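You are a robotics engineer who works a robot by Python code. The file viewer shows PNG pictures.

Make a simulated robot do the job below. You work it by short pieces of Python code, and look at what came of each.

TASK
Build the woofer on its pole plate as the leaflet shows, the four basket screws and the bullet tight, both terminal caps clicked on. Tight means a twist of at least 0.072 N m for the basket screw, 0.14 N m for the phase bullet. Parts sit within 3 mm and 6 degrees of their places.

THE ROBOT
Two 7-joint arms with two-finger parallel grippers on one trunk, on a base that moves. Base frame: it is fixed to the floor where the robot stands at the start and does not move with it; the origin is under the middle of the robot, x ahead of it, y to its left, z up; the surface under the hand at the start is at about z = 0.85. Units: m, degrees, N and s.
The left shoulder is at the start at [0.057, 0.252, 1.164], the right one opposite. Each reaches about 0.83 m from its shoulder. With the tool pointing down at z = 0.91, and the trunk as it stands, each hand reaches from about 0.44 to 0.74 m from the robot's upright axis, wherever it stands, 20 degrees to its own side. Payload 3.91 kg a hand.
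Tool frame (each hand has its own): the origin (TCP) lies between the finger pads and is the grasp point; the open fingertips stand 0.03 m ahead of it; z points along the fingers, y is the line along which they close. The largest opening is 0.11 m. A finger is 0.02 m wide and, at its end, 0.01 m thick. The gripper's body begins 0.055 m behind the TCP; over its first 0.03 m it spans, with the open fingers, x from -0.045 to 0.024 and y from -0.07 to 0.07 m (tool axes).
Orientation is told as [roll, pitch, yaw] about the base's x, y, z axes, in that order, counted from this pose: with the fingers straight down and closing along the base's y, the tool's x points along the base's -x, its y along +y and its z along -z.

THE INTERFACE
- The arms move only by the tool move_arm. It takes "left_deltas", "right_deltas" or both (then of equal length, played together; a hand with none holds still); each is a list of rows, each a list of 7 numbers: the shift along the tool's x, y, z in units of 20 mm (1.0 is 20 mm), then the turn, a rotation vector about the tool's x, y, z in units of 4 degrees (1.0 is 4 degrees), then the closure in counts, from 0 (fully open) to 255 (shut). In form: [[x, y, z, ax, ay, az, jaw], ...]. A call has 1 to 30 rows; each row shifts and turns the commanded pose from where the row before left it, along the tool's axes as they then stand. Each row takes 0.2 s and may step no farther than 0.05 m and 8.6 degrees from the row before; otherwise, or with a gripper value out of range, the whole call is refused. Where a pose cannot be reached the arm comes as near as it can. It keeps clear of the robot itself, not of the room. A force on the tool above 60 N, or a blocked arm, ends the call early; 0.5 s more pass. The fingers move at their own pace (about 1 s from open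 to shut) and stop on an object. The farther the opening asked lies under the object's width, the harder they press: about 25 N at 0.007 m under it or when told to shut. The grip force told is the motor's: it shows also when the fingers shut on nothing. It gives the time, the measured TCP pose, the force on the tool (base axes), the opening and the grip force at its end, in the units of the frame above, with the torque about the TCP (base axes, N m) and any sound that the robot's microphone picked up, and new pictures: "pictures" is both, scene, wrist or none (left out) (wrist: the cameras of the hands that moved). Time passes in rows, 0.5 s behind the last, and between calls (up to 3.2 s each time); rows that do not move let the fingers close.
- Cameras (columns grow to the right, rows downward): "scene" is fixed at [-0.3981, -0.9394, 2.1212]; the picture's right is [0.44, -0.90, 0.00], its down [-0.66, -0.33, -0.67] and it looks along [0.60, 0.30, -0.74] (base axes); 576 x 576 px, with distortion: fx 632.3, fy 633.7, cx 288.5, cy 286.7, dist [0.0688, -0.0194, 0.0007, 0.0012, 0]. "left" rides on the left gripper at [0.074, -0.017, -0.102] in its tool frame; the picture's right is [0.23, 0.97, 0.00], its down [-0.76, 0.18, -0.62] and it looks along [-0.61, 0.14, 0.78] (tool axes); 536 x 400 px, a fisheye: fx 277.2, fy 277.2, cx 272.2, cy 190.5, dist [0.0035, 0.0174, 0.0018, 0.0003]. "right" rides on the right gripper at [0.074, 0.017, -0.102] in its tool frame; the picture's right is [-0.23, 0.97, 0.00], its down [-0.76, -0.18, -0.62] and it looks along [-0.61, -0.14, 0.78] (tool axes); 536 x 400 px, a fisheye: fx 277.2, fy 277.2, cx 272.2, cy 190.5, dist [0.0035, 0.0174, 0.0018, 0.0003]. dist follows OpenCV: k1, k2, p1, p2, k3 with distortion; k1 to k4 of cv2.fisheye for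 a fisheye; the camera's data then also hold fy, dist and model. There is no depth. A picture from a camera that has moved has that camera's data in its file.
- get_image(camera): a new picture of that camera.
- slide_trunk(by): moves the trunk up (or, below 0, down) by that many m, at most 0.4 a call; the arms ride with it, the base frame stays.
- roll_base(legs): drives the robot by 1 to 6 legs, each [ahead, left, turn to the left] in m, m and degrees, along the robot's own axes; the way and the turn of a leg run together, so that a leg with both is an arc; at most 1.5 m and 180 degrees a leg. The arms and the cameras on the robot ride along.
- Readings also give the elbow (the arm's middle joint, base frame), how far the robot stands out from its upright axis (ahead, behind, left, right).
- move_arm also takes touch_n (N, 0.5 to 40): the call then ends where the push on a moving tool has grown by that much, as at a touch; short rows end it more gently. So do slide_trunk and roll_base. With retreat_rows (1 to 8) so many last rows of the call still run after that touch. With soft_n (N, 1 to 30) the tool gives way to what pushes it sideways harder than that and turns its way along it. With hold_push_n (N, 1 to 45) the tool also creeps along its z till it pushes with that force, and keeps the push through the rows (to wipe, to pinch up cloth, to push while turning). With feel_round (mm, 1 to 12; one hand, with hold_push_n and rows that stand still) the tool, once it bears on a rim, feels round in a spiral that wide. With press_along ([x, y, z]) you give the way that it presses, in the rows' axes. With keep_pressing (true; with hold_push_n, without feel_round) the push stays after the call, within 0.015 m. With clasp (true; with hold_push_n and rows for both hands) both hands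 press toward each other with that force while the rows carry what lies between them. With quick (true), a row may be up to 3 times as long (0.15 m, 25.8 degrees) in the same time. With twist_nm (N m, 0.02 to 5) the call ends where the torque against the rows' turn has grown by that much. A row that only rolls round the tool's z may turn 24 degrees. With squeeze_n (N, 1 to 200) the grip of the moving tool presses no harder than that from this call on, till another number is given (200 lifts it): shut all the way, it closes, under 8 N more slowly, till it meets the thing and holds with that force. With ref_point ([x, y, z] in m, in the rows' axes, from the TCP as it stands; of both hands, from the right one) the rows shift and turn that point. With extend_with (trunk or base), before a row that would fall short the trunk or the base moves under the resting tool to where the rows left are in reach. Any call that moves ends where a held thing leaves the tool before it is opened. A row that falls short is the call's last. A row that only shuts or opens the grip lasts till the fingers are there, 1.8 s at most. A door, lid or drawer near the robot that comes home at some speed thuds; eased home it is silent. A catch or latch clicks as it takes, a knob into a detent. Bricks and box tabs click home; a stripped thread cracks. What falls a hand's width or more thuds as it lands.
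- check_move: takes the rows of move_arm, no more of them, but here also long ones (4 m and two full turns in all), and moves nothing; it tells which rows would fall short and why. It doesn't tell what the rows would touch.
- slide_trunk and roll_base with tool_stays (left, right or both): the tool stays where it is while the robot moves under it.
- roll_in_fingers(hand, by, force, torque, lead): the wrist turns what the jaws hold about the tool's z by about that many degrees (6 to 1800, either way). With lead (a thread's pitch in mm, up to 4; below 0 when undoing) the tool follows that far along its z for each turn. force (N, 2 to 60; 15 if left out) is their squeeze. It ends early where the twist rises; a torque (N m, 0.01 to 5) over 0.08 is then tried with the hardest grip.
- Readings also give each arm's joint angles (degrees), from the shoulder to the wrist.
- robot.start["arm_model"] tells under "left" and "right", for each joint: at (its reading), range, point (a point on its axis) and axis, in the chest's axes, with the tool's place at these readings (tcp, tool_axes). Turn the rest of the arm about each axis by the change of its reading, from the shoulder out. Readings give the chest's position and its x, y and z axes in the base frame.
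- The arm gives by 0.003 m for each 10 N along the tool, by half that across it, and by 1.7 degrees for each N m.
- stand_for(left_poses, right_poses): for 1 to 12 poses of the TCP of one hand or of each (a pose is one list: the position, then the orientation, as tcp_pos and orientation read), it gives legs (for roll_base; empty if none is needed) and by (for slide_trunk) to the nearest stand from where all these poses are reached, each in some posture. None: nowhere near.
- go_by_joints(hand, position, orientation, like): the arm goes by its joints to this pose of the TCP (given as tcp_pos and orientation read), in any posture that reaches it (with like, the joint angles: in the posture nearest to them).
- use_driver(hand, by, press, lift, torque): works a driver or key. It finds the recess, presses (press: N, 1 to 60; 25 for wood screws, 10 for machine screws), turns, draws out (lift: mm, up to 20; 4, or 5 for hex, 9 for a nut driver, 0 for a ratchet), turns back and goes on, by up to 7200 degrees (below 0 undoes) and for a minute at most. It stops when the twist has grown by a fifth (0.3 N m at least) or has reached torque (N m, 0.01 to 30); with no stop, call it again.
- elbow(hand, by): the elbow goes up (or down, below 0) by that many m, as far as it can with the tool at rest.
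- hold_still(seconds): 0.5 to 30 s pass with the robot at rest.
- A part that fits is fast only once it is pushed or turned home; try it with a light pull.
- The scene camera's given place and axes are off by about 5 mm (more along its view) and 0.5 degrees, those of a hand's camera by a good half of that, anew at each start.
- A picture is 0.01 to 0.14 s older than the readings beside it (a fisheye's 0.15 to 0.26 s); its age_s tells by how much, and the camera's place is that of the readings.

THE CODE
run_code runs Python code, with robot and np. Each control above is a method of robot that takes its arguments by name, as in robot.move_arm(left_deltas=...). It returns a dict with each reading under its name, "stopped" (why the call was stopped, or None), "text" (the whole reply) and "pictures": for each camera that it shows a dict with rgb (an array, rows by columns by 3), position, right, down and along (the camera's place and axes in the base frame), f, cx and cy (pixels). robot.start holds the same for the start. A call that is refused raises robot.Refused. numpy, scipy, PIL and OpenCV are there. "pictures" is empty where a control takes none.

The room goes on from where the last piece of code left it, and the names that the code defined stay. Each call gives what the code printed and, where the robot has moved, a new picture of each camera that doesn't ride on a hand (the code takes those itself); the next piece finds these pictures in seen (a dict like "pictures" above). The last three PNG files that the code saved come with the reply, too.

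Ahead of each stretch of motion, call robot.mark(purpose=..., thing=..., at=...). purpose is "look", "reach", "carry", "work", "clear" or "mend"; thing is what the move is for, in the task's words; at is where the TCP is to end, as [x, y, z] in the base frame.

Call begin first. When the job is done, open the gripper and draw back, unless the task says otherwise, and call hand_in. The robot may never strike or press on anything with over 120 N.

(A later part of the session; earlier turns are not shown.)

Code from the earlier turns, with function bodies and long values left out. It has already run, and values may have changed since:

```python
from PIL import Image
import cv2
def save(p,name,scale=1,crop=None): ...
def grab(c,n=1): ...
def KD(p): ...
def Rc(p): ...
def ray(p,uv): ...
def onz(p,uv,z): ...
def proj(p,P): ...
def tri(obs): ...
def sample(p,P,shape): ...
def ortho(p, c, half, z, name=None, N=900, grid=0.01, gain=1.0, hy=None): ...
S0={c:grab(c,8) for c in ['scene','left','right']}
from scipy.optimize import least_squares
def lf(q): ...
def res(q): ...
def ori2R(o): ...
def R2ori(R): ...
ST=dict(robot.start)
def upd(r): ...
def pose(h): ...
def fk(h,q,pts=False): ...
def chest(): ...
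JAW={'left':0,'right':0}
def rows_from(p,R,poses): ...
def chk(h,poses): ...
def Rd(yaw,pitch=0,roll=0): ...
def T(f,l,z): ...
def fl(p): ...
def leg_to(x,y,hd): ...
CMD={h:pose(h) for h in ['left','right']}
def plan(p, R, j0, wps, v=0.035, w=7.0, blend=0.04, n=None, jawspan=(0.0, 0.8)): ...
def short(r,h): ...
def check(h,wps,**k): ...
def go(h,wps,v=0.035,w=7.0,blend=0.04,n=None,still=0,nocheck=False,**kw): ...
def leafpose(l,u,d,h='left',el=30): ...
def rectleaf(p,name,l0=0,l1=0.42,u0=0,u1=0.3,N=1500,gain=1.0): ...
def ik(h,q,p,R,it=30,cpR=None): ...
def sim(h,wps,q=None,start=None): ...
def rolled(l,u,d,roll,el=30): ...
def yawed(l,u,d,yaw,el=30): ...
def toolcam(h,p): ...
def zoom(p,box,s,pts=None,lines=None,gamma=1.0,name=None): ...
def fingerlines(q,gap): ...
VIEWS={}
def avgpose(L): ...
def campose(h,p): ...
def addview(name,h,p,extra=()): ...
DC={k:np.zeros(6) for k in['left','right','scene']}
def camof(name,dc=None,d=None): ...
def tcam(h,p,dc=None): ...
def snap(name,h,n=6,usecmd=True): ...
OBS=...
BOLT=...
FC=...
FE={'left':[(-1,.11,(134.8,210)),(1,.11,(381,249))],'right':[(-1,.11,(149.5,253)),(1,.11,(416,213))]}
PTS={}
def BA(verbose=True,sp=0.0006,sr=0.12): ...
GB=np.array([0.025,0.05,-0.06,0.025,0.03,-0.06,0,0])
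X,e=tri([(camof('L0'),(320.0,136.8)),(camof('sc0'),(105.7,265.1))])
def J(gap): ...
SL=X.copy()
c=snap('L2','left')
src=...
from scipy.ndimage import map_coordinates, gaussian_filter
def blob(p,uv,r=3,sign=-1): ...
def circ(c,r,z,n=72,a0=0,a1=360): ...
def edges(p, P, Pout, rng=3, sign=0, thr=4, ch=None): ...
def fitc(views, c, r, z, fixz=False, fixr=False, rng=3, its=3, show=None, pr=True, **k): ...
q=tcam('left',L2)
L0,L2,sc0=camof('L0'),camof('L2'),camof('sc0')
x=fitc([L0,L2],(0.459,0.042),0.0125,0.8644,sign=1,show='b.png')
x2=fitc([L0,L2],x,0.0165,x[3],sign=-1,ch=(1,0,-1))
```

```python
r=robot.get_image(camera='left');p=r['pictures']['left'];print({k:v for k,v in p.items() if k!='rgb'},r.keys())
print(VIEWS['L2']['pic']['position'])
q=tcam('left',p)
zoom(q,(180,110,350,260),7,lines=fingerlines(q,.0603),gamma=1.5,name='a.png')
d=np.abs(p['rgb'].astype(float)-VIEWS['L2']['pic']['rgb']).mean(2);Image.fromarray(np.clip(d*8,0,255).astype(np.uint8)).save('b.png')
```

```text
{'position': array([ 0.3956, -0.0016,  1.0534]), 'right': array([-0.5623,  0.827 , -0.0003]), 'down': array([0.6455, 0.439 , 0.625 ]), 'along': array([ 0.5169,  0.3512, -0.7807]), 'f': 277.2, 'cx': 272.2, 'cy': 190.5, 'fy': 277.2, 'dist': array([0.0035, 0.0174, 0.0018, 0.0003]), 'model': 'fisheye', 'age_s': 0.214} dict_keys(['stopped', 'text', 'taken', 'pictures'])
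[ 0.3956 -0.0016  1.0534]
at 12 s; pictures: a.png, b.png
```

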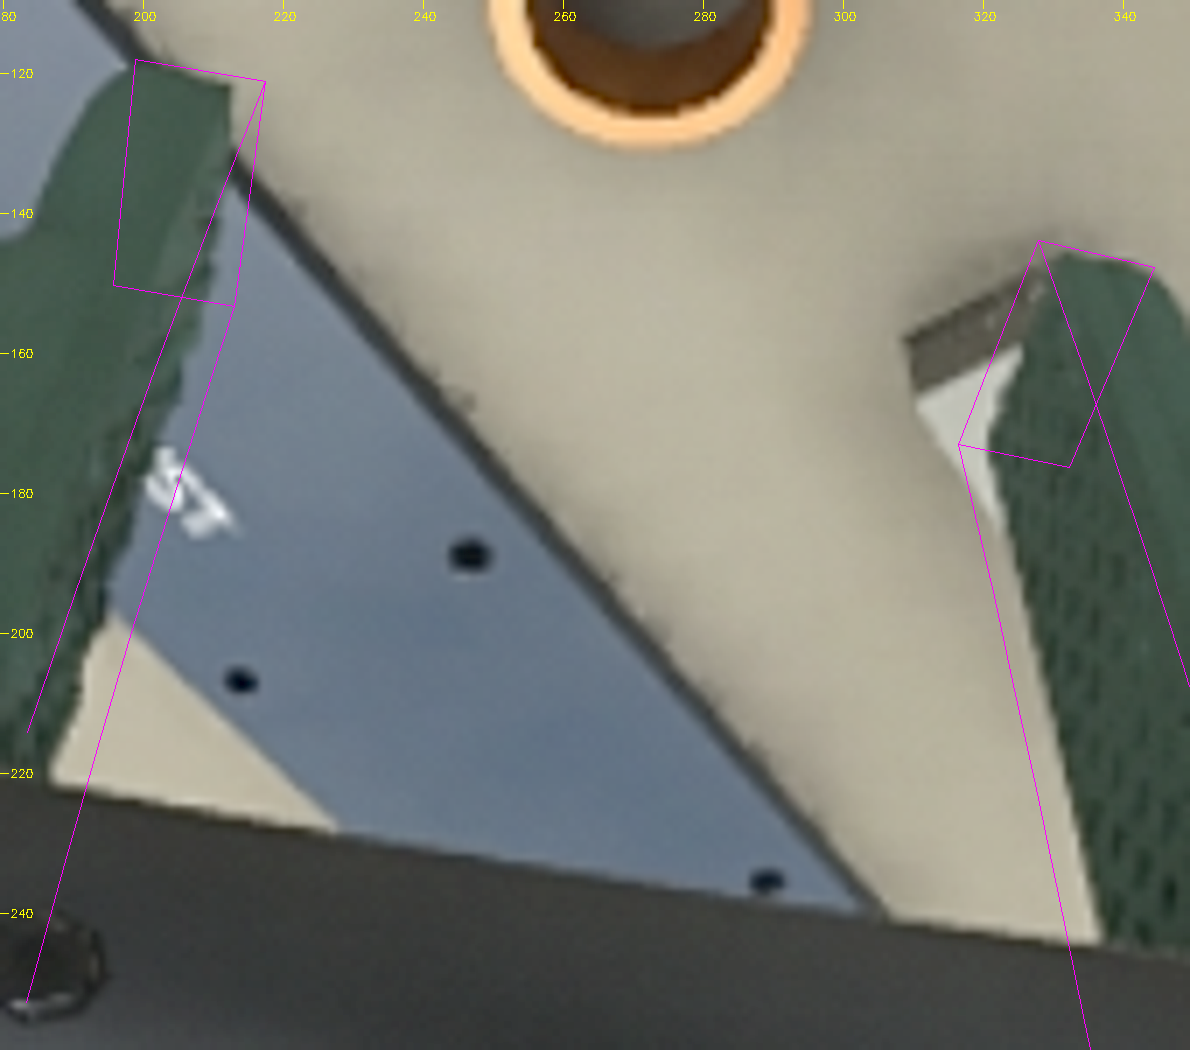

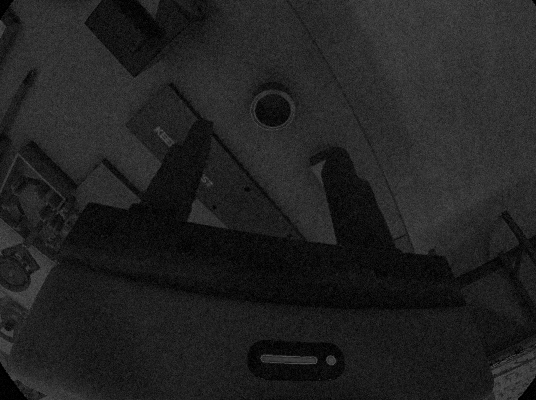

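```python
FC['left']+=[(-1,.01,.06,(212.6,121.7)),(1,.01,.06,(330.8,145.6)),(1,-.01,.06,(320.5,172.0))]
FE['left']+=[(1,.06,(337.2,243.5))]
srcBA=src_ba='''
def BA(verbose=True,sp=0.0006,sr=0.12,useF=1.0,show=None):
    names=[k for k in OBS if len(OBS[k])>1];vs=sorted({v for k in names for v in OBS[k] if VIEWS[v]['h']!='scene'})
    for k in names:
        if k not in PTS: PTS[k]=tri([(camof(v),uv) for v,uv in OBS[k].items()])[0]
    NG=len(GB);O=18+NG
    x0=np.r_[DC['left'],DC['right'],DC['scene'],GB,np.concatenate([VIEWS[v]['d'] for v in vs]),np.concatenate([PTS[k] for k in names])]
    byv={}
    for i,k in enumerate(names):
        for v,uv in OBS[k].items(): byv.setdefault(v,[]).append((i,uv))
    def un(x):
        dc={'left':x[:6],'right':x[6:12],'scene':x[12:18]};gb=x[18:O];d={v:x[O+6*i:O+6+6*i] for i,v in enumerate(vs)}
        return dc,gb,d,x[O+6*len(vs):].reshape(-1,3)
    def f(x,det=False):
        dc,gb,d,P=un(x);r=[];D={}
        for v,L in byv.items():
            c=camof(v,dc[VIEWS[v]['h']],d.get(v,np.zeros(6)));e=proj(c,P[[i for i,_ in L]])-np.array([u for _,u in L]);r.append(e.ravel()/0.3);D[v]=e
        for h in['left','right']:
            c=tcam(h,S0[h],dc[h])
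            e=proj(c,[[gb[0],-gb[1],gb[2]],[gb[3],-gb[4],gb[5]],[gb[3],gb[4],gb[5]],[gb[0],gb[1],gb[2]]])-np.array(BOLT[h]);r.append(e.ravel()/0.4);D[h+'bolt']=e
            e=proj(c,[[x_*(1+gb[6]),s*(g+gb[8])/2,.03+gb[7]] for s,x_,g,_ in FC[h]])-np.array([u[3] for u in FC[h]]);r.append(e.ravel()/0.5*useF);D[h+'fc']=e
            for s,g,uv in FE[h]:
                dd=ray(c,uv)[0];o=c['position'];t=(s*(g+gb[8])/2-o[1])/dd[1];r.append([((o+t*dd)[0]+.01*(1+gb[6]))/0.0006*useF])
            r.append(dc[h][:3]/0.003);r.append(np.degrees(dc[h][3:])/0.3)
        r.append(dc['scene'][:3]/0.007);r.append(np.degrees(dc['scene'][3:])/0.5);r.append([gb[6]/0.05,gb[7]/0.002,gb[8]/0.01])
        for v in vs: r.append(d[v][:3]/sp);r.append(np.degrees(d[v][3:])/sr)
        return D if det else np.concatenate(r)
    o=least_squares(f,x0,loss='soft_l1',f_scale=2.0,x_scale=0.001,max_nfev=30)
    dc,gb,d,P=un(o.x);DC.update(dc);GB[:]=gb
    for v in vs: VIEWS[v]['d']=d[v]
    for k,p in zip(names,P): PTS[k]=p
    C=np.sqrt(np.diag(np.linalg.inv(o.jac.T@o.jac)))
    for i,h in enumerate(['left','right','scene']): print(h,np.round(dc[h][:3]*1000,2),np.round(np.degrees(dc[h][3:]),2),'+-',np.round(C[6*i:6*i+3]*1000,2),np.round(np.degrees(C[6*i+3:6*i+6]),2))
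    print('gb',gb,'cost',round(o.cost,1))
    print({k:round(float(np.sqrt((e**2).mean())),2) for k,e in f(o.x,True).items()})
    if verbose:
        for k,s in zip(names,C[O+6*len(vs):].reshape(-1,3)):
            if show is None or k.startswith(tuple(show)): print(k,PTS[k],np.round(s*1000,1))
'''
exec(srcBA)
GB=np.r_[GB,0.0]
BA()
L0,L2,sc0=camof('L0'),camof('L2'),camof('sc0')
x=fitc([L0,L2],(0.459,0.042),0.0125,0.8644,sign=1)
x2=fitc([L0,L2],x,0.0165,x[3],sign=-1,ch=(1,0,-1))
```

```text
left [ 5.7  -1.01 -8.63] [-0.34  0.3   0.16] +- [0.73 0.31 2.  ] [0.08 0.16 0.09]
right [-1.11  2.1  -0.28] [ 0.16 -0.03  0.04] +- [0.68 0.29 1.98] [0.07 0.15 0.09]
scene [-4.38 -1.41 -0.59] [ 0.02  0.12 -0.09] +- [4.77 4.03 5.34] [0.15 0.23 0.1 ]
gb [ 0.0248  0.0493 -0.068   0.0247  0.0271 -0.068   0.0171  0.0028  0.0103] cost 20.4
{'L1': 0.06, 'sc0': 0.1, 'R0': 0.1, 'R1': 0.1, 'L2': 0.08, 'L0': 0.12, 'leftbolt': 0.1, 'leftfc': 0.41, 'rightbolt': 0.12, 'rightfc': 0.33}
bFR [ 0.4035 -0.6927  0.8676] [1.5 1.  2.8]
bFL [ 0.4447 -0.5954  0.8673] [1.6 0.8 2.8]
bBR [ 0.5006 -0.7334  0.8674] [1.9 1.1 2.9]
bBL [ 0.5427 -0.636   0.8664] [2.5 1.  3.5]
pF [ 0.454  -0.6557  0.9024] [1.9 0.9 3.1]
pR [ 0.4644 -0.6862  0.9031] [1.7 1.  2.8]
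pL [ 0.483  -0.6436  0.903 ] [2.  0.9 3.2]
s1 [ 0.3008 -0.7662  0.8764] [1.3 1.1 2.7]
s2 [ 0.2905 -0.7905  0.8765] [1.3 1.1 2.7]
s3 [ 0.2806 -0.8144  0.8767] [1.3 1.2 2.7]
s4 [ 0.2708 -0.8381  0.877 ] [1.3 1.2 2.7]
tF [ 0.3799 -0.8123  0.8639] [1.6 1.2 2.9]
tL [ 0.4059 -0.7931  0.8634] [1.7 1.2 2.9]
tB [ 0.4257 -0.819   0.8626] [1.8 1.3 2.9]
tR [ 0.3999 -0.8383  0.8628] [1.7 1.3 2.9]
lid1 [0.5312 0.0636 0.8647] [2.8 1.6 4.2]
lid2 [0.5684 0.0486 0.864 ] [2.6 1.2 3.5]
lid3 [0.5582 0.1308 0.8677] [4.3 3.5 5.4]
circle c=(0.4511,0.0372) r=0.0124 z=0.8793 n=[88, 88] medres=0.11
circle c=(0.4540,0.0392) r=0.0166 z=0.8705 n=[88, 88] medres=0.12
at 12 s; pictures: none, as the robot has not moved
```

```python
r=go('left',[(np.array([0.4555,0.040,0.912]),Rd(21),J(0.048))],v=0.02,still=2)
c=snap('L3','left');save(c,'l.png',2)
q=tcam('left',c)
zoom(q,(180,90,350,260),7,lines=fingerlines(q,ST['left_finger_gap']+GB[8]),gamma=1.5,name='a.png')
```

```text
t=13.7 left pos=[0.4564, 0.0396, 0.912] ori=[0.0, 0.0, 21.0] F=[-0.5, -0.4, -0.3] T=[-0.01, 0.0, 0.03] gap=0.0482 grip=0.1 q=[110.0, 108.6, -98.0, 121.1, -95.1, 79.0, -123.1]   ["left joints allow a turn about the tool's z of: [40.0, -290.0]", 'left_mean force: [0.27, -0.14, -0.11]']
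   err mm [ 0.9 -0.4  0. ] deg [-0.  0.  0.]
at 14 s; pictures: scene, l.png, a.png
```

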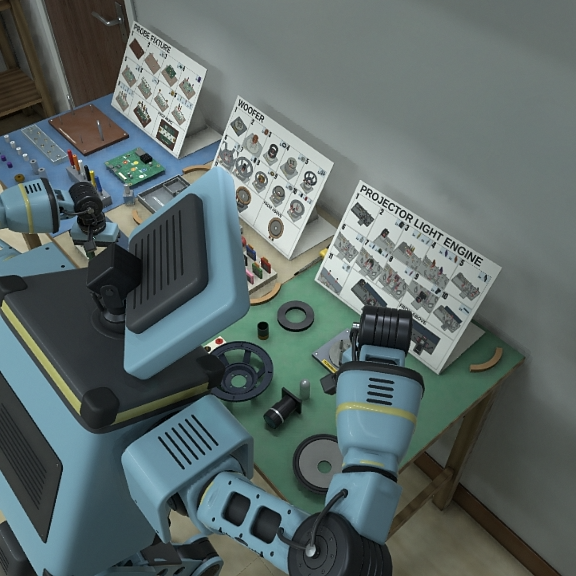

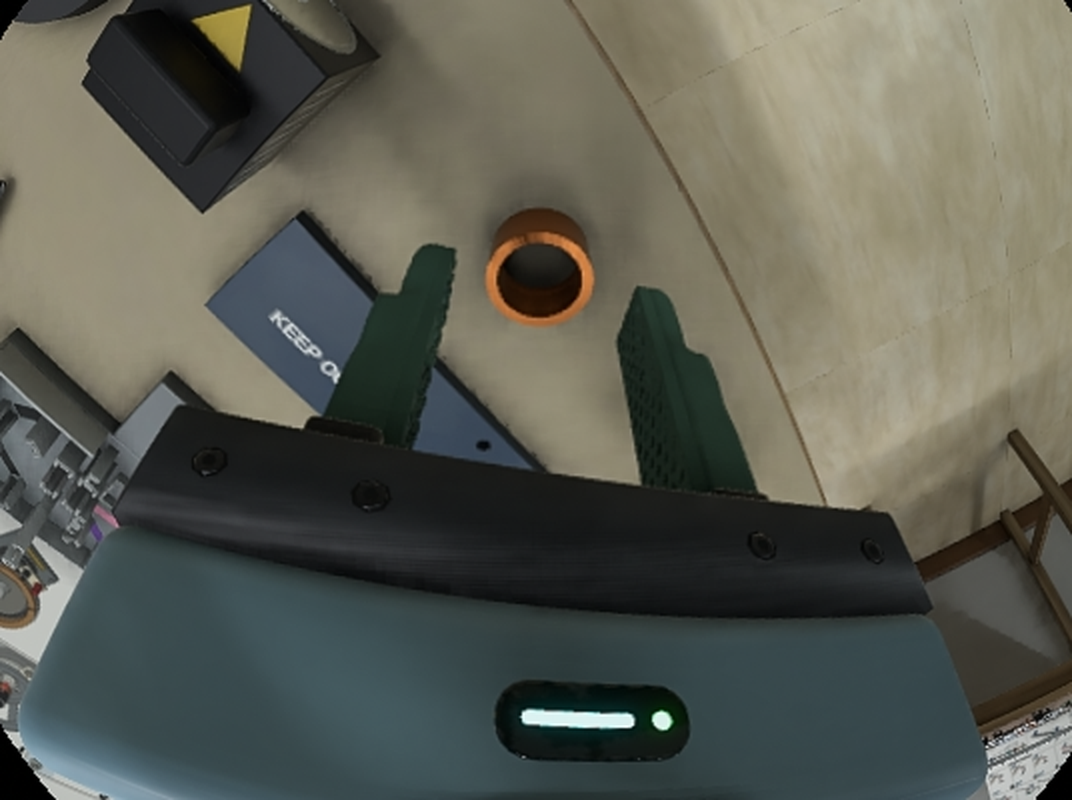

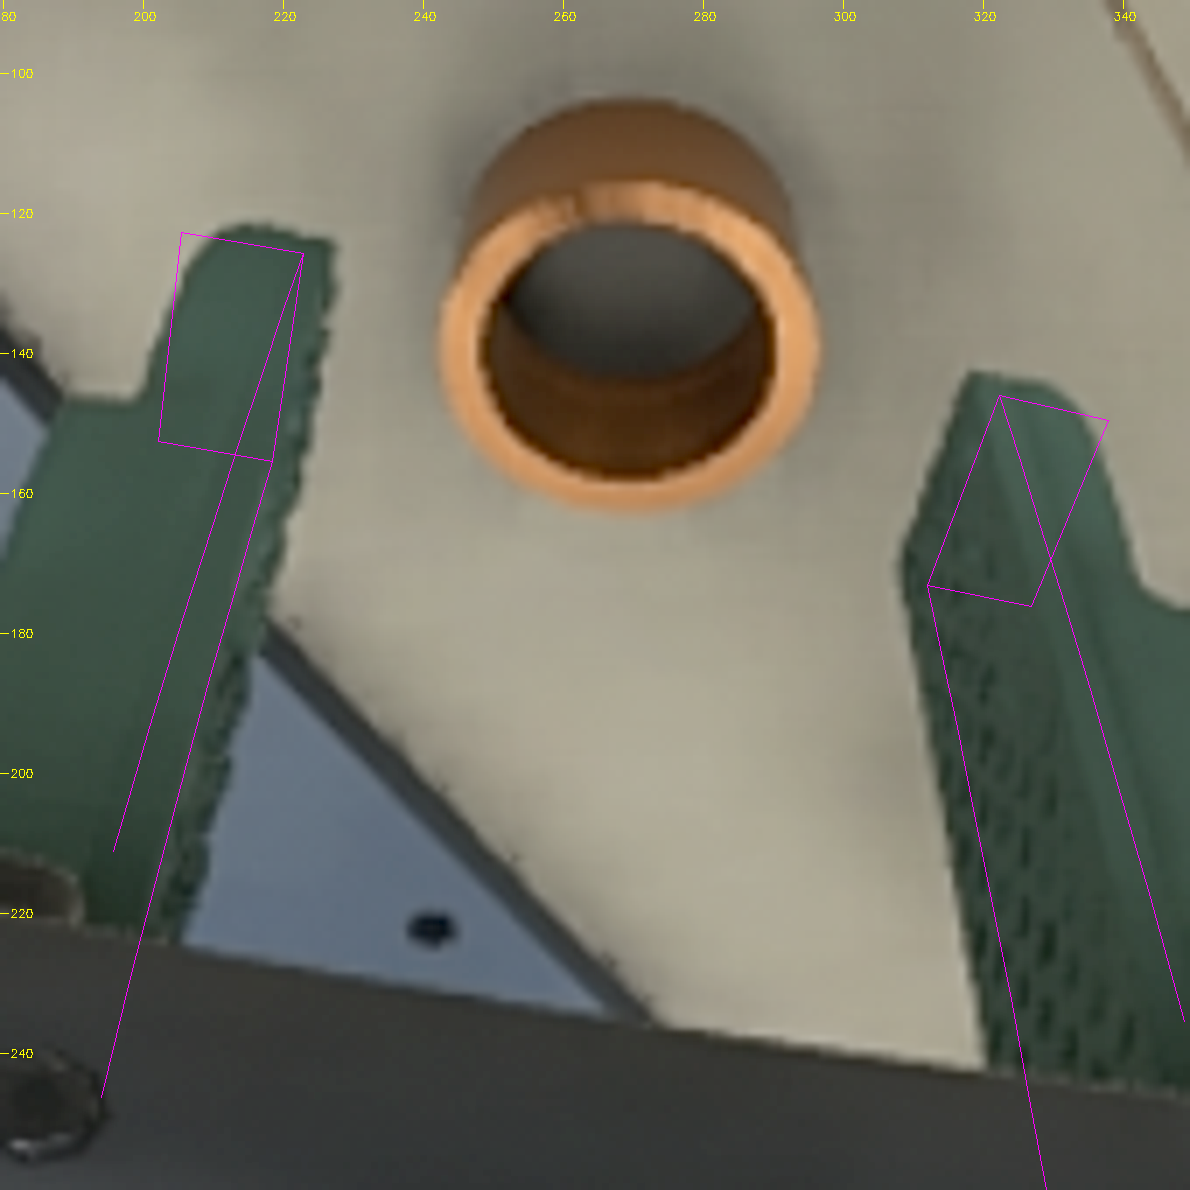

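```python
FC['left']=FC['left'][:4]+[(-1,.01,.048,(227.3,124.0)),(1,.01,.048,(318.0,142.5)),(1,-.01,.048,(307.5,169.5))]
FE['left']=FE['left'][:2]+[(1,.048,(320.6,241.5))]
srcBA=srcBA.replace("r.append(d[v][:3]/sp);r.append(np.degrees(d[v][3:])/sr)","r.append(d[v][:3]/sp/VIEWS[v].get('s',1));r.append(np.degrees(d[v][3:])/sr/VIEWS[v].get('s',1))")
srcBA=srcBA.replace("r.append(dc[h][:3]/0.003);","r.append(dc[h][:3]@CAMR[h]/np.array([.002,.002,.007]));")
exec(srcBA);VIEWS['L2']['s']=3
L3=camof('L3')
OBS['lid1']['L3']=blob(L3,(241.1,222.1),4.5)
a=zoom(L3,(60,80,170,170),7);b=zoom(camof('L2'),(100,55,210,145),7)
c=zoom(camof('L0'),(230,110,340,200),7);d=zoom(sc0,(90,230,200,320),7)
Image.fromarray(np.vstack([np.hstack([a,b]),np.hstack([c,d])])).save('a.png')
BA(show=['b','lid','t'])
L0,L2,L3,sc0=[camof(k) for k in['L0','L2','L3','sc0']]
x=fitc([L0,L3],(0.457,0.041),0.0125,0.868,sign=1)
x=fitc([L0,L3],x,0.0125,x[3],sign=1)
x2=fitc([L0,L3],x,0.0165,x[3],sign=-1,ch=(1,0,-1))
x3=fitc([(L3,170,240)],x2,x2[2],x2[3]-0.02,fixr=True,sign=1,its=1)
```

```text
left [ 0.61  0.22 -1.64] [-0.34  0.25  0.14] +- [0.55 0.27 1.6 ] [0.08 0.16 0.09]
right [-5.71  0.68  6.14] [ 0.11 -0.1  -0.01] +- [0.51 0.25 1.58] [0.07 0.15 0.09]
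scene [-4.09 -5.43  0.26] [ 0.01  0.12 -0.06] +- [4.79 4.13 5.33] [0.15 0.22 0.11]
gb [ 0.0234  0.0459 -0.064   0.0234  0.0252 -0.064  -0.0438  0.0003  0.0023] cost 14.3
{'L1': 0.06, 'sc0': 0.1, 'R0': 0.1, 'R1': 0.11, 'L2': 0.07, 'L0': 0.11, 'L3': 0.04, 'leftbolt': 0.1, 'leftfc': 0.35, 'rightbolt': 0.12, 'rightfc': 0.28}
bFR [ 0.4098 -0.6947  0.8591] [1.5 1.  2.6]
bFL [ 0.4509 -0.5968  0.8591] [1.5 0.8 2.5]
bBR [ 0.5075 -0.7357  0.8588] [1.8 1.1 2.7]
bBL [ 0.5494 -0.6376  0.8583] [2.5 1.  3.3]
tF [ 0.3863 -0.8151  0.8548] [1.6 1.2 2.6]
tL [ 0.4124 -0.7958  0.8545] [1.6 1.2 2.6]
tB [ 0.4323 -0.8218  0.8536] [1.7 1.2 2.7]
tR [ 0.4065 -0.8413  0.8537] [1.7 1.3 2.7]
lid1 [0.5365 0.0659 0.8581] [2.9 1.6 3.6]
lid2 [0.5743 0.0511 0.8568] [2.9 1.3 3.4]
lid3 [0.5634 0.1332 0.861 ] [4.6 3.7 5.6]
circle c=(0.4549,0.0386) r=0.0122 z=0.8754 n=[88, 88] medres=0.11
circle c=(0.4549,0.0386) r=0.0122 z=0.8754 n=[88, 88] medres=0.11
circle c=(0.4639,0.0447) r=0.0176 z=0.8550 n=[88, 88] medres=0.07
circle c=(0.4627,0.0439) r=0.0176 z=0.8370 n=[17] medres=0.07
at 14 s; pictures: a.png
```

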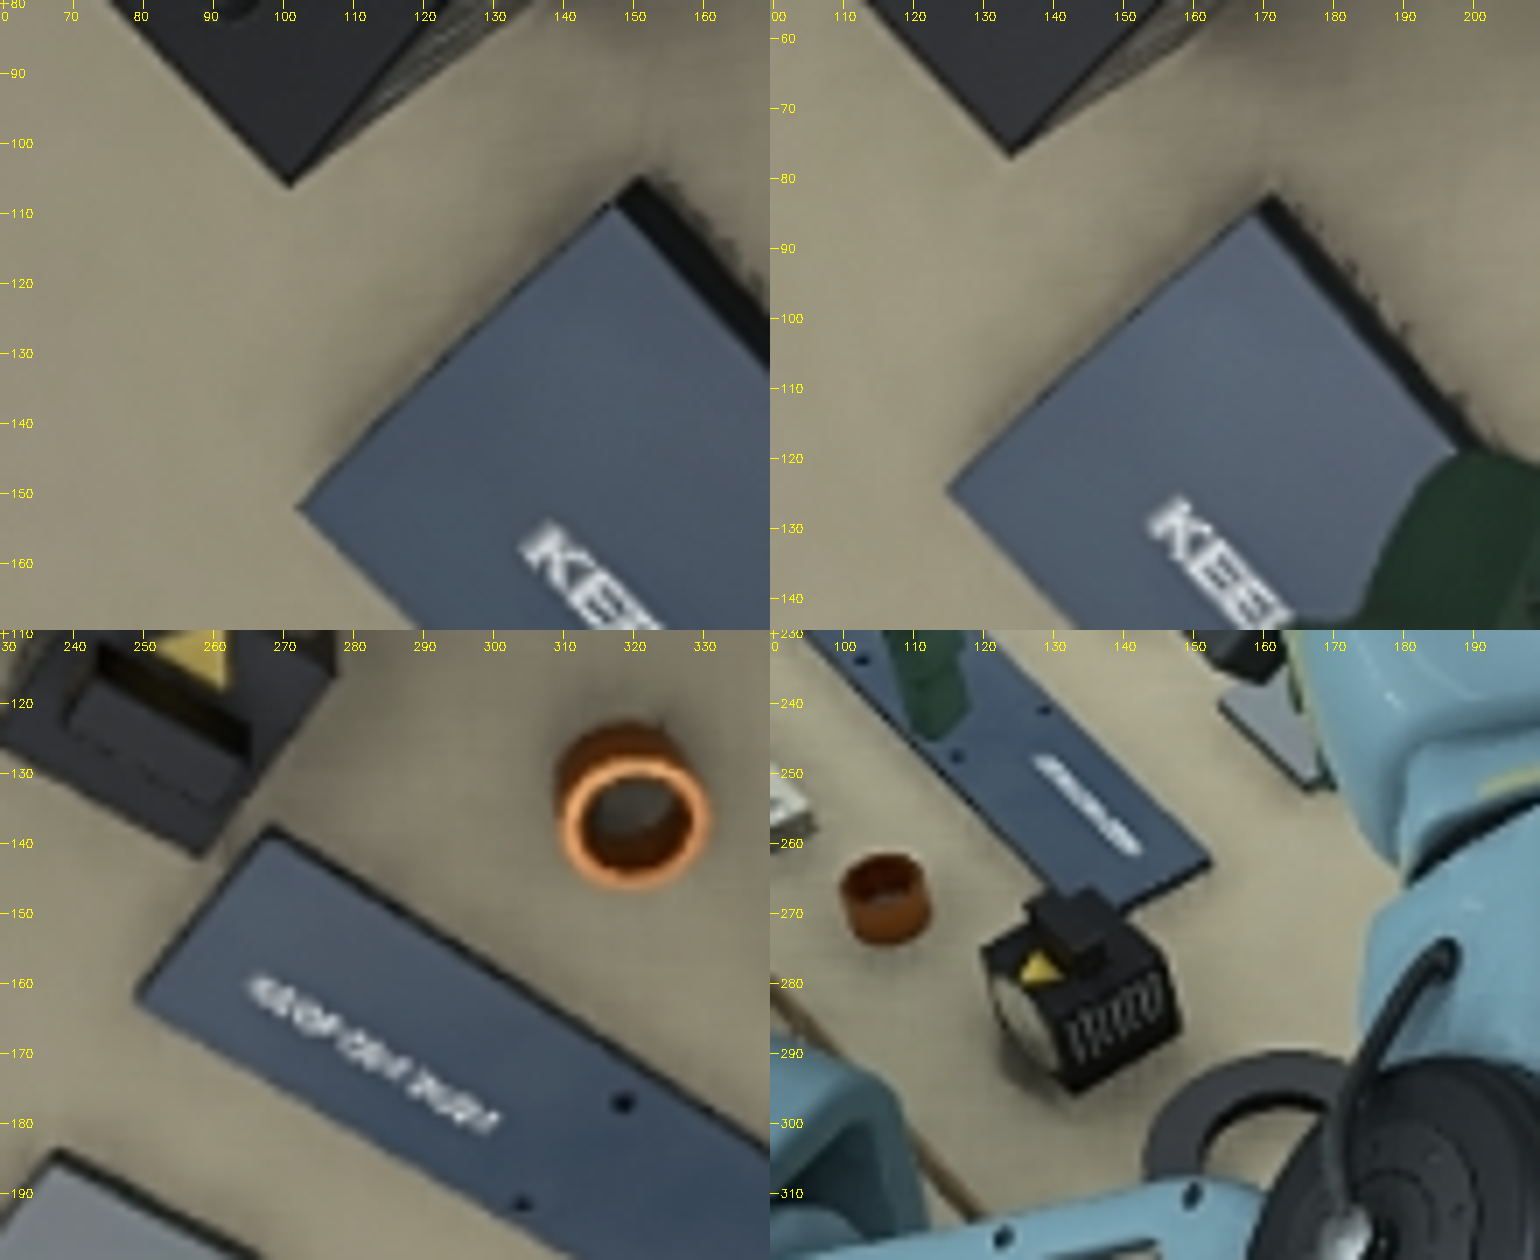

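```python
OBS['lidc1']={'L3':(102.0,152.0),'L2':(124.6,124.3),'L0':(248.4,162.3),'sc0':(152.8,262.2)}
OBS['lidc2']={'L3':(147.3,108.3),'L2':(168.6,84.5),'L0':(267.3,139.0)}
OBS['lampc']={'L3':(100.8,106.5),'L2':(133.8,77.2),'L0':(258.4,142.4)}
def cobs(name,vs,c,r,z,**k):
    for v in vs:
        a=v if isinstance(v,tuple) else (v,0,355);p=camof(a[0])
        x=fitc([(p,a[1],a[2])],c,r,z,fixz=True,**k);OBS.setdefault(name,{})[a[0]]=tuple(proj(p,[x[0],x[1],x[3]])[0])
cobs('sleeve',['L0','L2','L3'],(0.457,0.040),0.0125,0.87,sign=1)
OBS['sleeve']['sc0']=(105.7,265.2)
BA(show=['b','l','sl'])
L3=camof('L3');P=PTS['sleeve']
x2=fitc([L3],P,0.0165,P[2],sign=-1,ch=(1,0,-1),fixz=True)
x3=fitc([(L3,170,240)],x2,x2[2],x2[3]-0.02,fixr=True,sign=1,its=1)
```

```text
circle c=(0.4573,0.0401) r=0.0123 z=0.8700 n=[88] medres=0.06
circle c=(0.4572,0.0400) r=0.0126 z=0.8700 n=[88] medres=0.07
circle c=(0.4573,0.0403) r=0.0126 z=0.8700 n=[88] medres=0.10
left [ 0.7   0.17 -1.64] [-0.36  0.21  0.13] +- [0.54 0.27 1.59] [0.08 0.14 0.09]
right [-5.62  0.7   6.14] [ 0.11 -0.14 -0.01] +- [0.5  0.25 1.58] [0.07 0.14 0.09]
scene [-5.54 -5.22  1.03] [-0.02  0.08 -0.05] +- [4.78 4.08 5.24] [0.15 0.22 0.1 ]
gb [ 0.0234  0.046  -0.064   0.0234  0.0253 -0.064  -0.0438  0.0003  0.0023] cost 19.9
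{'L1': 0.06, 'sc0': 0.13, 'R0': 0.1, 'R1': 0.11, 'L2': 0.11, 'L0': 0.21, 'L3': 0.07, 'leftbolt': 0.11, 'leftfc': 0.35, 'rightbolt': 0.12, 'rightfc': 0.28}
bFR [ 0.4101 -0.6946  0.8592] [1.4 1.  2.6]
bFL [ 0.4512 -0.5968  0.8593] [1.5 0.8 2.5]
bBR [ 0.5078 -0.7356  0.859 ] [1.8 1.1 2.7]
bBL [ 0.5497 -0.6375  0.8586] [2.4 0.9 3.3]
lid1 [0.5363 0.0658 0.8585] [1.8 1.1 2.7]
lid2 [0.5736 0.051  0.8578] [2.  1.  2.8]
lid3 [0.5625 0.1325 0.8624] [3.4 2.9 4.5]
lidc1 [ 0.5365 -0.0569  0.8565] [1.1 0.7 2. ]
lidc2 [ 0.4862 -0.0356  0.8549] [1.3 0.6 2.6]
lampc [ 0.474  -0.0514  0.8959] [1.  0.6 2.1]
sleeve [0.4563 0.0395 0.8723] [1.2 0.9 2.8]
circle c=(0.4562,0.0396) r=0.0157 z=0.8723 n=[88] medres=0.05
circle c=(0.4548,0.0386) r=0.0157 z=0.8575 n=[17] medres=0.06
at 14 s; pictures: none, as the robot has not moved
```

```python
g=np.array([0.4563,0.0395,0.888])
robot.mark(purpose='reach',thing='copper sleeve',at=g.tolist())
r=go('left',[(g,Rd(21))],v=0.015)
def grip(h,gap=None,sq=None,still=1):
    j=255. if gap is None else J(gap);kw={} if sq is None else {'squeeze_n':sq}
    r=upd(robot.move_arm(**{h+'_deltas':[[0,0,0,0,0,0,j]]*(1+still)},**kw));JAW[h]=j;short(r,h);return r
r=grip('left',sq=15)
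c=snap('L4','left');save(c,'l.png',2)
q=tcam('left',c)
zoom(q,(200,100,340,230),8,lines=fingerlines(q,ST['left_finger_gap']+GB[8]),gamma=1.5,name='a.png')
```

```text
t=14.8 left pos=[0.4567, 0.0386, 0.888] ori=[0.0, 0.0, 21.0] F=[0.0, -0.6, -0.1] T=[0.0, -0.02, -0.01] gap=0.0482 grip=0.1 q=[107.9, 107.4, -100.8, 120.2, -97.0, 74.4, -122.6]   ["left joints allow a turn about the tool's z of: [50.0, -290.0]"]
   err mm [ 0.4 -0.9  0. ] deg [ 0. -0.  0.]
t=16.2 left pos=[0.4567, 0.0386, 0.888] ori=[0.0, 0.0, 21.0] F=[-0.2, 0.4, 0.4] T=[0.02, -0.01, 0.0] gap=0.0309 grip=14.0 q=[107.9, 107.4, -100.8, 120.2, -97.0, 74.4, -122.5]   ["left joints allow a turn about the tool's z of: [50.0, -290.0]", 'left_mean force: [0.1, 0.11, -0.09]']
at 16 s; pictures: scene, l.png, a.png
```

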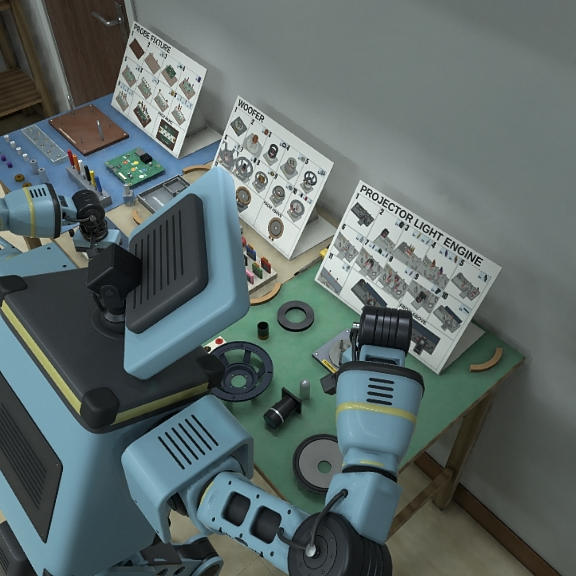

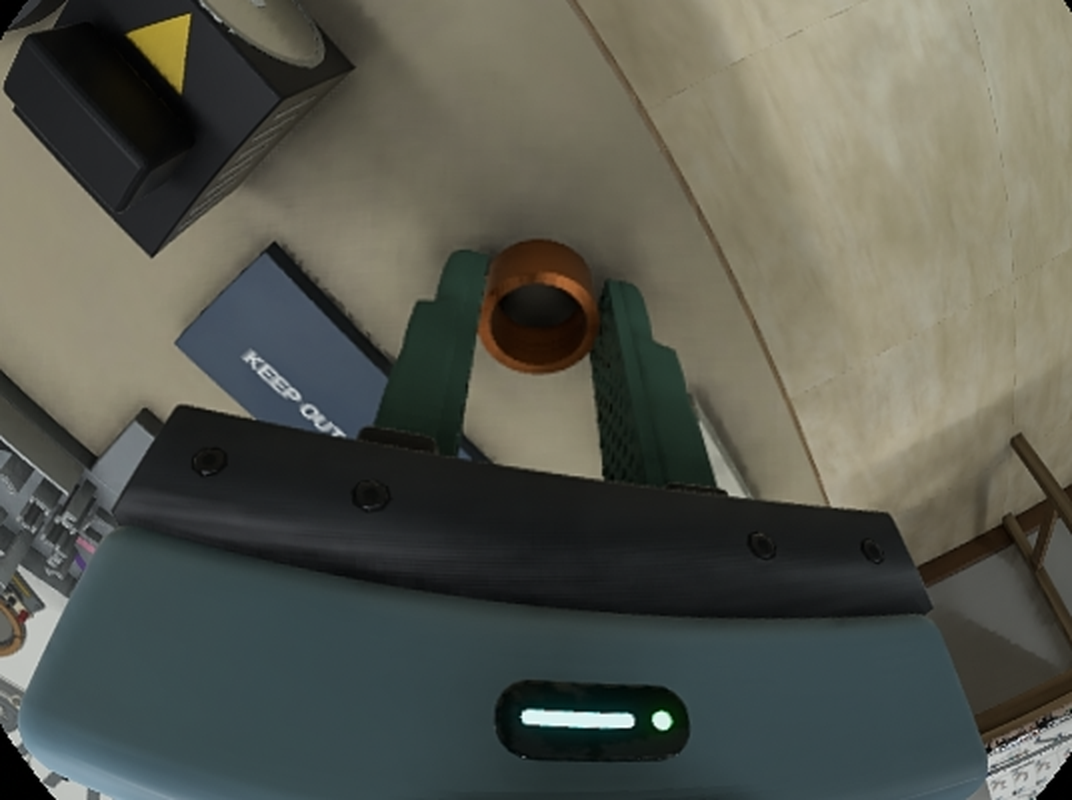

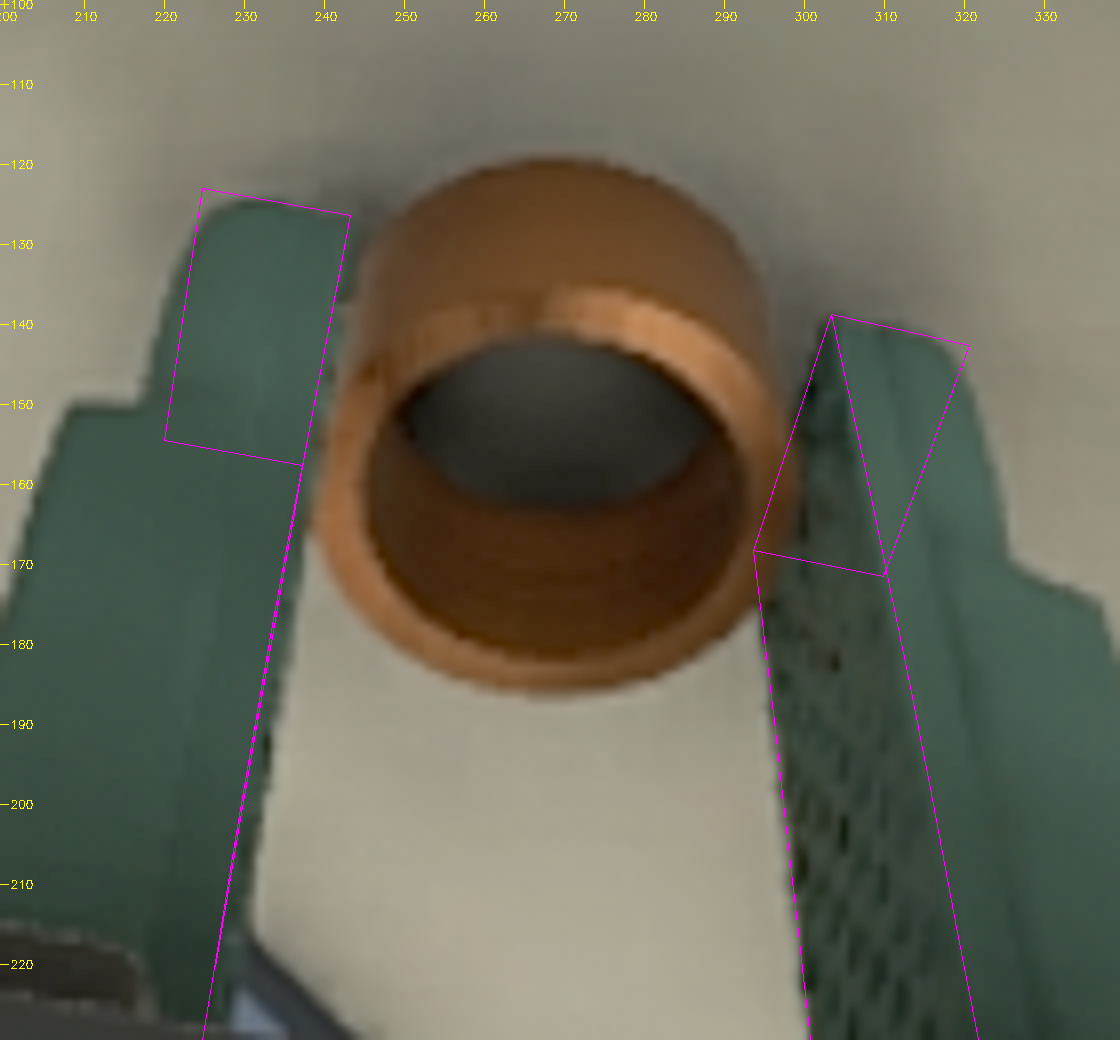

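```python
q=tcam('left',camof('L4'))
xs=fitc([(q,130,230),(q,-40,40)],(0,0),0.016,0.016,fixr=True,ch=(1,0,-1),sign=-1,show='b.png')
xi=fitc([q],xs,0.0125,xs[3],fixz=True,sign=1)
xb=fitc([(q,-50,50)],xs,0.016,xs[3]+0.018,fixr=True,ch=(1,0,-1),sign=-1)
POLE=np.mean([PTS[k] for k in['bFR','bFL','bBR','bBL']],0);print(POLE)
tg=np.array([POLE[0],POLE[1],0.975])
robot.mark(purpose='carry',thing='copper sleeve',at=[POLE[0],POLE[1],0.90])
r=go('left',[(g+[0,0,0.10],Rd(21)),(tg+[0,0.08,0.013],Rd(21)),(tg,Rd(21))],v=0.042,blend=0.05,still=2)
c=snap('L5','left');save(c,'l.png',2)
zoom(c,(180,20,370,190),7,name='a.png')
```

```text
circle c=(-0.0023,-0.0000) r=0.0160 z=0.0190 n=[25, 14] medres=0.08
circle c=(-0.0025,0.0001) r=0.0127 z=0.0190 n=[87] medres=0.08
circle c=(-0.0037,0.0003) r=0.0160 z=0.0415 n=[25] medres=0.11
[ 0.4797 -0.6661  0.859 ]
Traceback (most recent call last):
  File "code23", line 9, in <module>
    r=go('left',[(g+[0,0,0.10],Rd(21)),(tg+[0,0.08,0.013],Rd(21)),(tg,Rd(21))],v=0.042,blend=0.05,still=2)
  File "code7", line 52, in go
    if 'every row is in reach' not in t: raise Exception(t)
                                         ^^^^^^^^^^^^^^^^^^
Exception: left hand would fall short: row 21 (row 21: the arm would meet the robot's body; short by 0.005 m and 0.0 degrees; no clear posture reaches the last pose from here; it does with the base 0.1 m ahead and 0.0 to the left; it does with the tool turned by [-14.0, -5.0, 0.0] degrees about the base axes; with extend_with the robot looks for a place from which the rows are in reach)
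at 16 s; pictures: scene, b.png
```

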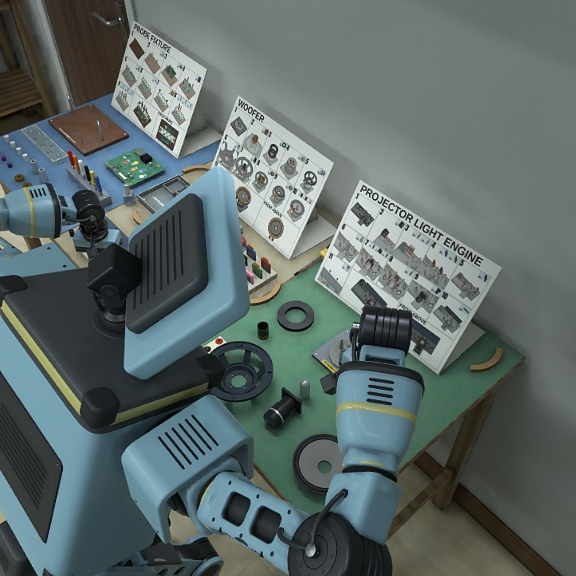

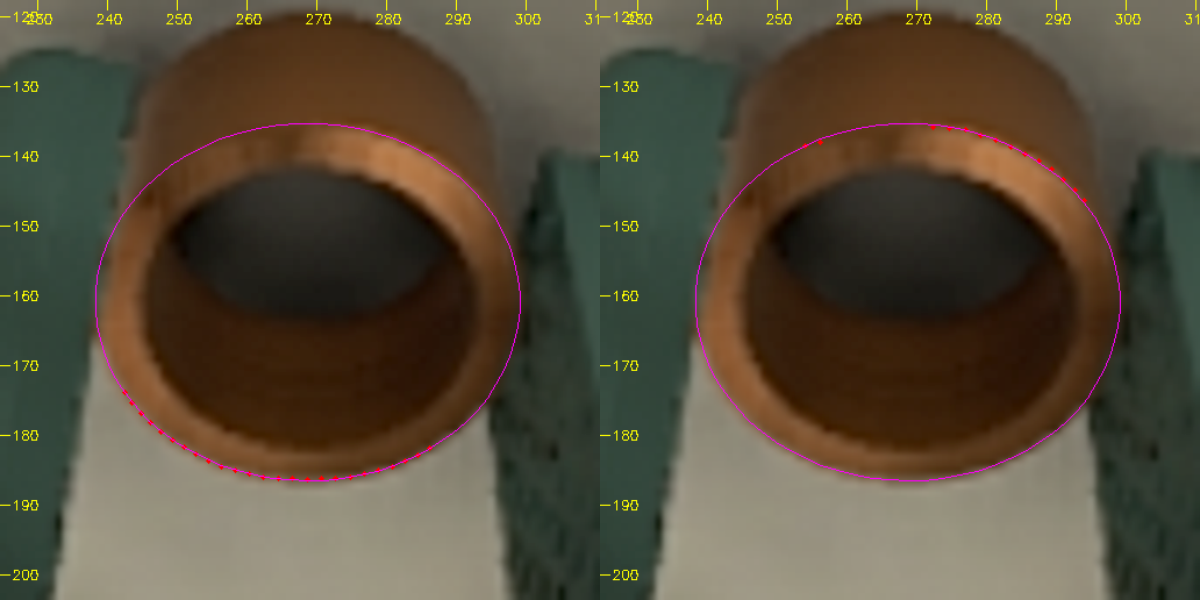

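```python
def vcheck(h,P,R,df=0,dl=0,via=None):
    P=np.array(P,float)-T(df,dl,0)
    p,R0_=CMD[h];wps=([(np.array(via[0],float),via[1])] if via else [])+[(P,R)]
    ps=plan(p,R0_,0,wps,v=0.08,w=15);t=robot.check_move(**{h+'_deltas':rows_from(p,R0_,ps)})['text'];return t[:230]
print(fl(np.array(ST['robot x, y, heading'])),fl(POLE))
for df,dl in [(0.02,-0.05),(0.02,-0.10)]:
    for z in (0.90,0.98,1.05):
        print(df,dl,z,vcheck('left',[POLE[0],POLE[1],z],Rd(21),df,dl,via=((0.45,-0.2,1.0),Rd(21))))
    print('spider',vcheck('left',[0.385,-0.287,0.885],Rd(0),df,dl))
    print('basket',vcheck('left',[0.3,-0.46,0.90],Rd(-23),df,dl))
    print('basketR',vcheck('right',[0.3,-0.46,0.90],Rd(-23),df,dl))
    print('cone',vcheck('right',[0.2,-0.72,0.885],Rd(-23),df,dl))
    print('poleR',vcheck('right',[POLE[0],POLE[1],0.9],Rd(-23),df,dl),vcheck('right',[POLE[0],POLE[1],1.15],Rd(-23),df,dl))
```

```text
[ 0.1214 -0.3221] [ 0.6996 -0.4294]
0.02 -0.05 0.9 every row is in reach
0.02 -0.05 0.98 every row is in reach
0.02 -0.05 1.05 every row is in reach
spider every row is in reach
basket every row is in reach
basketR right hand would fall short: row 6, 7, 8, 9 (row 6: joint 2 at its end (1 is at the shoulder); short by 0.049 m and 0.0 degrees; another posture of the arm reaches the last pose; with extend_with the robot looks for a place from w
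cone every row is in reach
poleR right hand would fall short: row 6, 7, 8 (row 6: joint 2 at its end (1 is at the shoulder); short by 0.039 m and 0.0 degrees; another posture of the arm reaches the last pose; with extend_with the robot looks for a place from whic right hand would fall short: row 5, 6, 7 (row 5: joint 2 at its end (1 is at the shoulder); short by 0.04 m and 0.0 degrees; another posture of the arm reaches the last pose; with extend_with the robot looks for a place from which
0.02 -0.1 0.9 every row is in reach
0.02 -0.1 0.98 every row is in reach
0.02 -0.1 1.05 every row is in reach
spider every row is in reach
basket every row is in reach
basketR right hand would fall short: row 5, 6, 7, 8, 9 (row 5: joint 2 at its end (1 is at the shoulder); short by 0.011 m and 1.0 degrees; another posture of the arm reaches the last pose; with extend_with the robot looks for a place fro
cone every row is in reach
poleR right hand would fall short: row 6, 7, 8, 9 (row 6: joint 2 at its end (1 is at the shoulder); short by 0.026 m and 0.0 degrees; another posture of the arm reaches the last pose; with extend_with the robot looks for a place from w right hand would fall short: row 5, 6, 7 (row 5: joint 2 at its end (1 is at the shoulder); short by 0.075 m and 0.0 degrees; another posture of the arm reaches the last pose; with extend_with the robot looks for a place from whic
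at 16 s; pictures: scene
```

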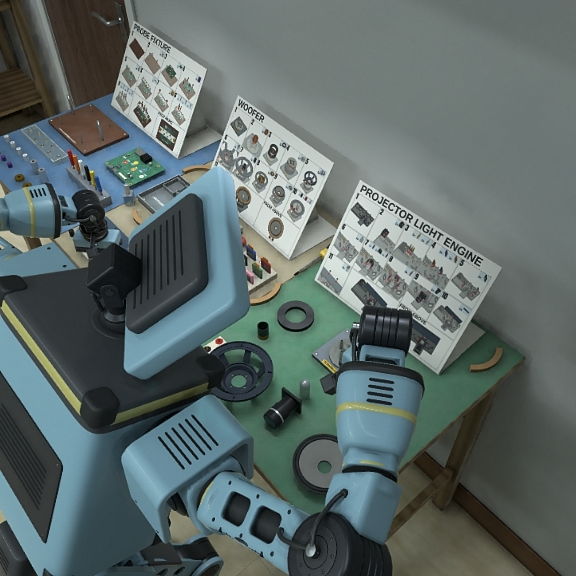

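```python
sh=T(0.02,-0.09,0)
tg=np.array([POLE[0],POLE[1],0.975])-sh
robot.mark(purpose='carry',thing='copper sleeve',at=[POLE[0],POLE[1],0.90])
r=go('left',[(g+[0,0,0.10],Rd(21)),(tg+[0,0.08,0.013],Rd(21)),(tg,Rd(21))],v=0.042,blend=0.05)
b=np.array(ST['robot x, y, heading']);lg=leg_to(b[0]+sh[0],b[1]+sh[1],b[2])
r=upd(robot.roll_base(legs=[lg]));short(r,'left');short(r,'right');print(r['robot x, y, heading'])
for h in CMD: CMD[h]=pose(h)
c=snap('L5','left',usecmd=False);save(c,'l.png',2)
c2=snap('R2','right',usecmd=False);save(c2,'r.png',2)
zoom(c,(180,20,370,190),7,name='a.png')
```

```text
t=20.5 left pos=[0.4967, -0.576, 0.9737] ori=[0.0, 0.0, 21.0] F=[0.0, 0.0, -0.8] T=[0.02, -0.01, 0.03] gap=0.0309 grip=13.7 q=[114.5, 4.4, -90.4, 67.5, -89.5, 89.8, -73.0]   ["left joints allow a turn about the tool's z of: [90.0, -240.0]"]
   err mm [ 0.7 -0.6 -1.3] deg [0. 0. 0.]
t=22.3 left pos=[0.4802, -0.6673, 0.9736] ori=[0.1, 0.0, 21.0] F=[0.6, 0.5, -0.5] T=[-0.02, -0.02, -0.02] gap=0.0309 grip=13.8 q=[114.5, 4.5, -90.5, 67.5, -89.5, 89.8, -73.0]   
t=22.3 right pos=[0.1422, -0.9073, 1.2153] ori=[-0.1, 0.0, -22.9] F=[-0.1, 0.2, -0.1] T=[0.0, 0.0, 0.03] gap=0.1100 grip=0.0 q=[20.8, 118.6, 32.8, 116.3, -51.2, 99.8, -140.9]   
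[-0.0291, -0.4381, -23.0]
at 22 s; pictures: scene, l.png, r.png, a.png
```

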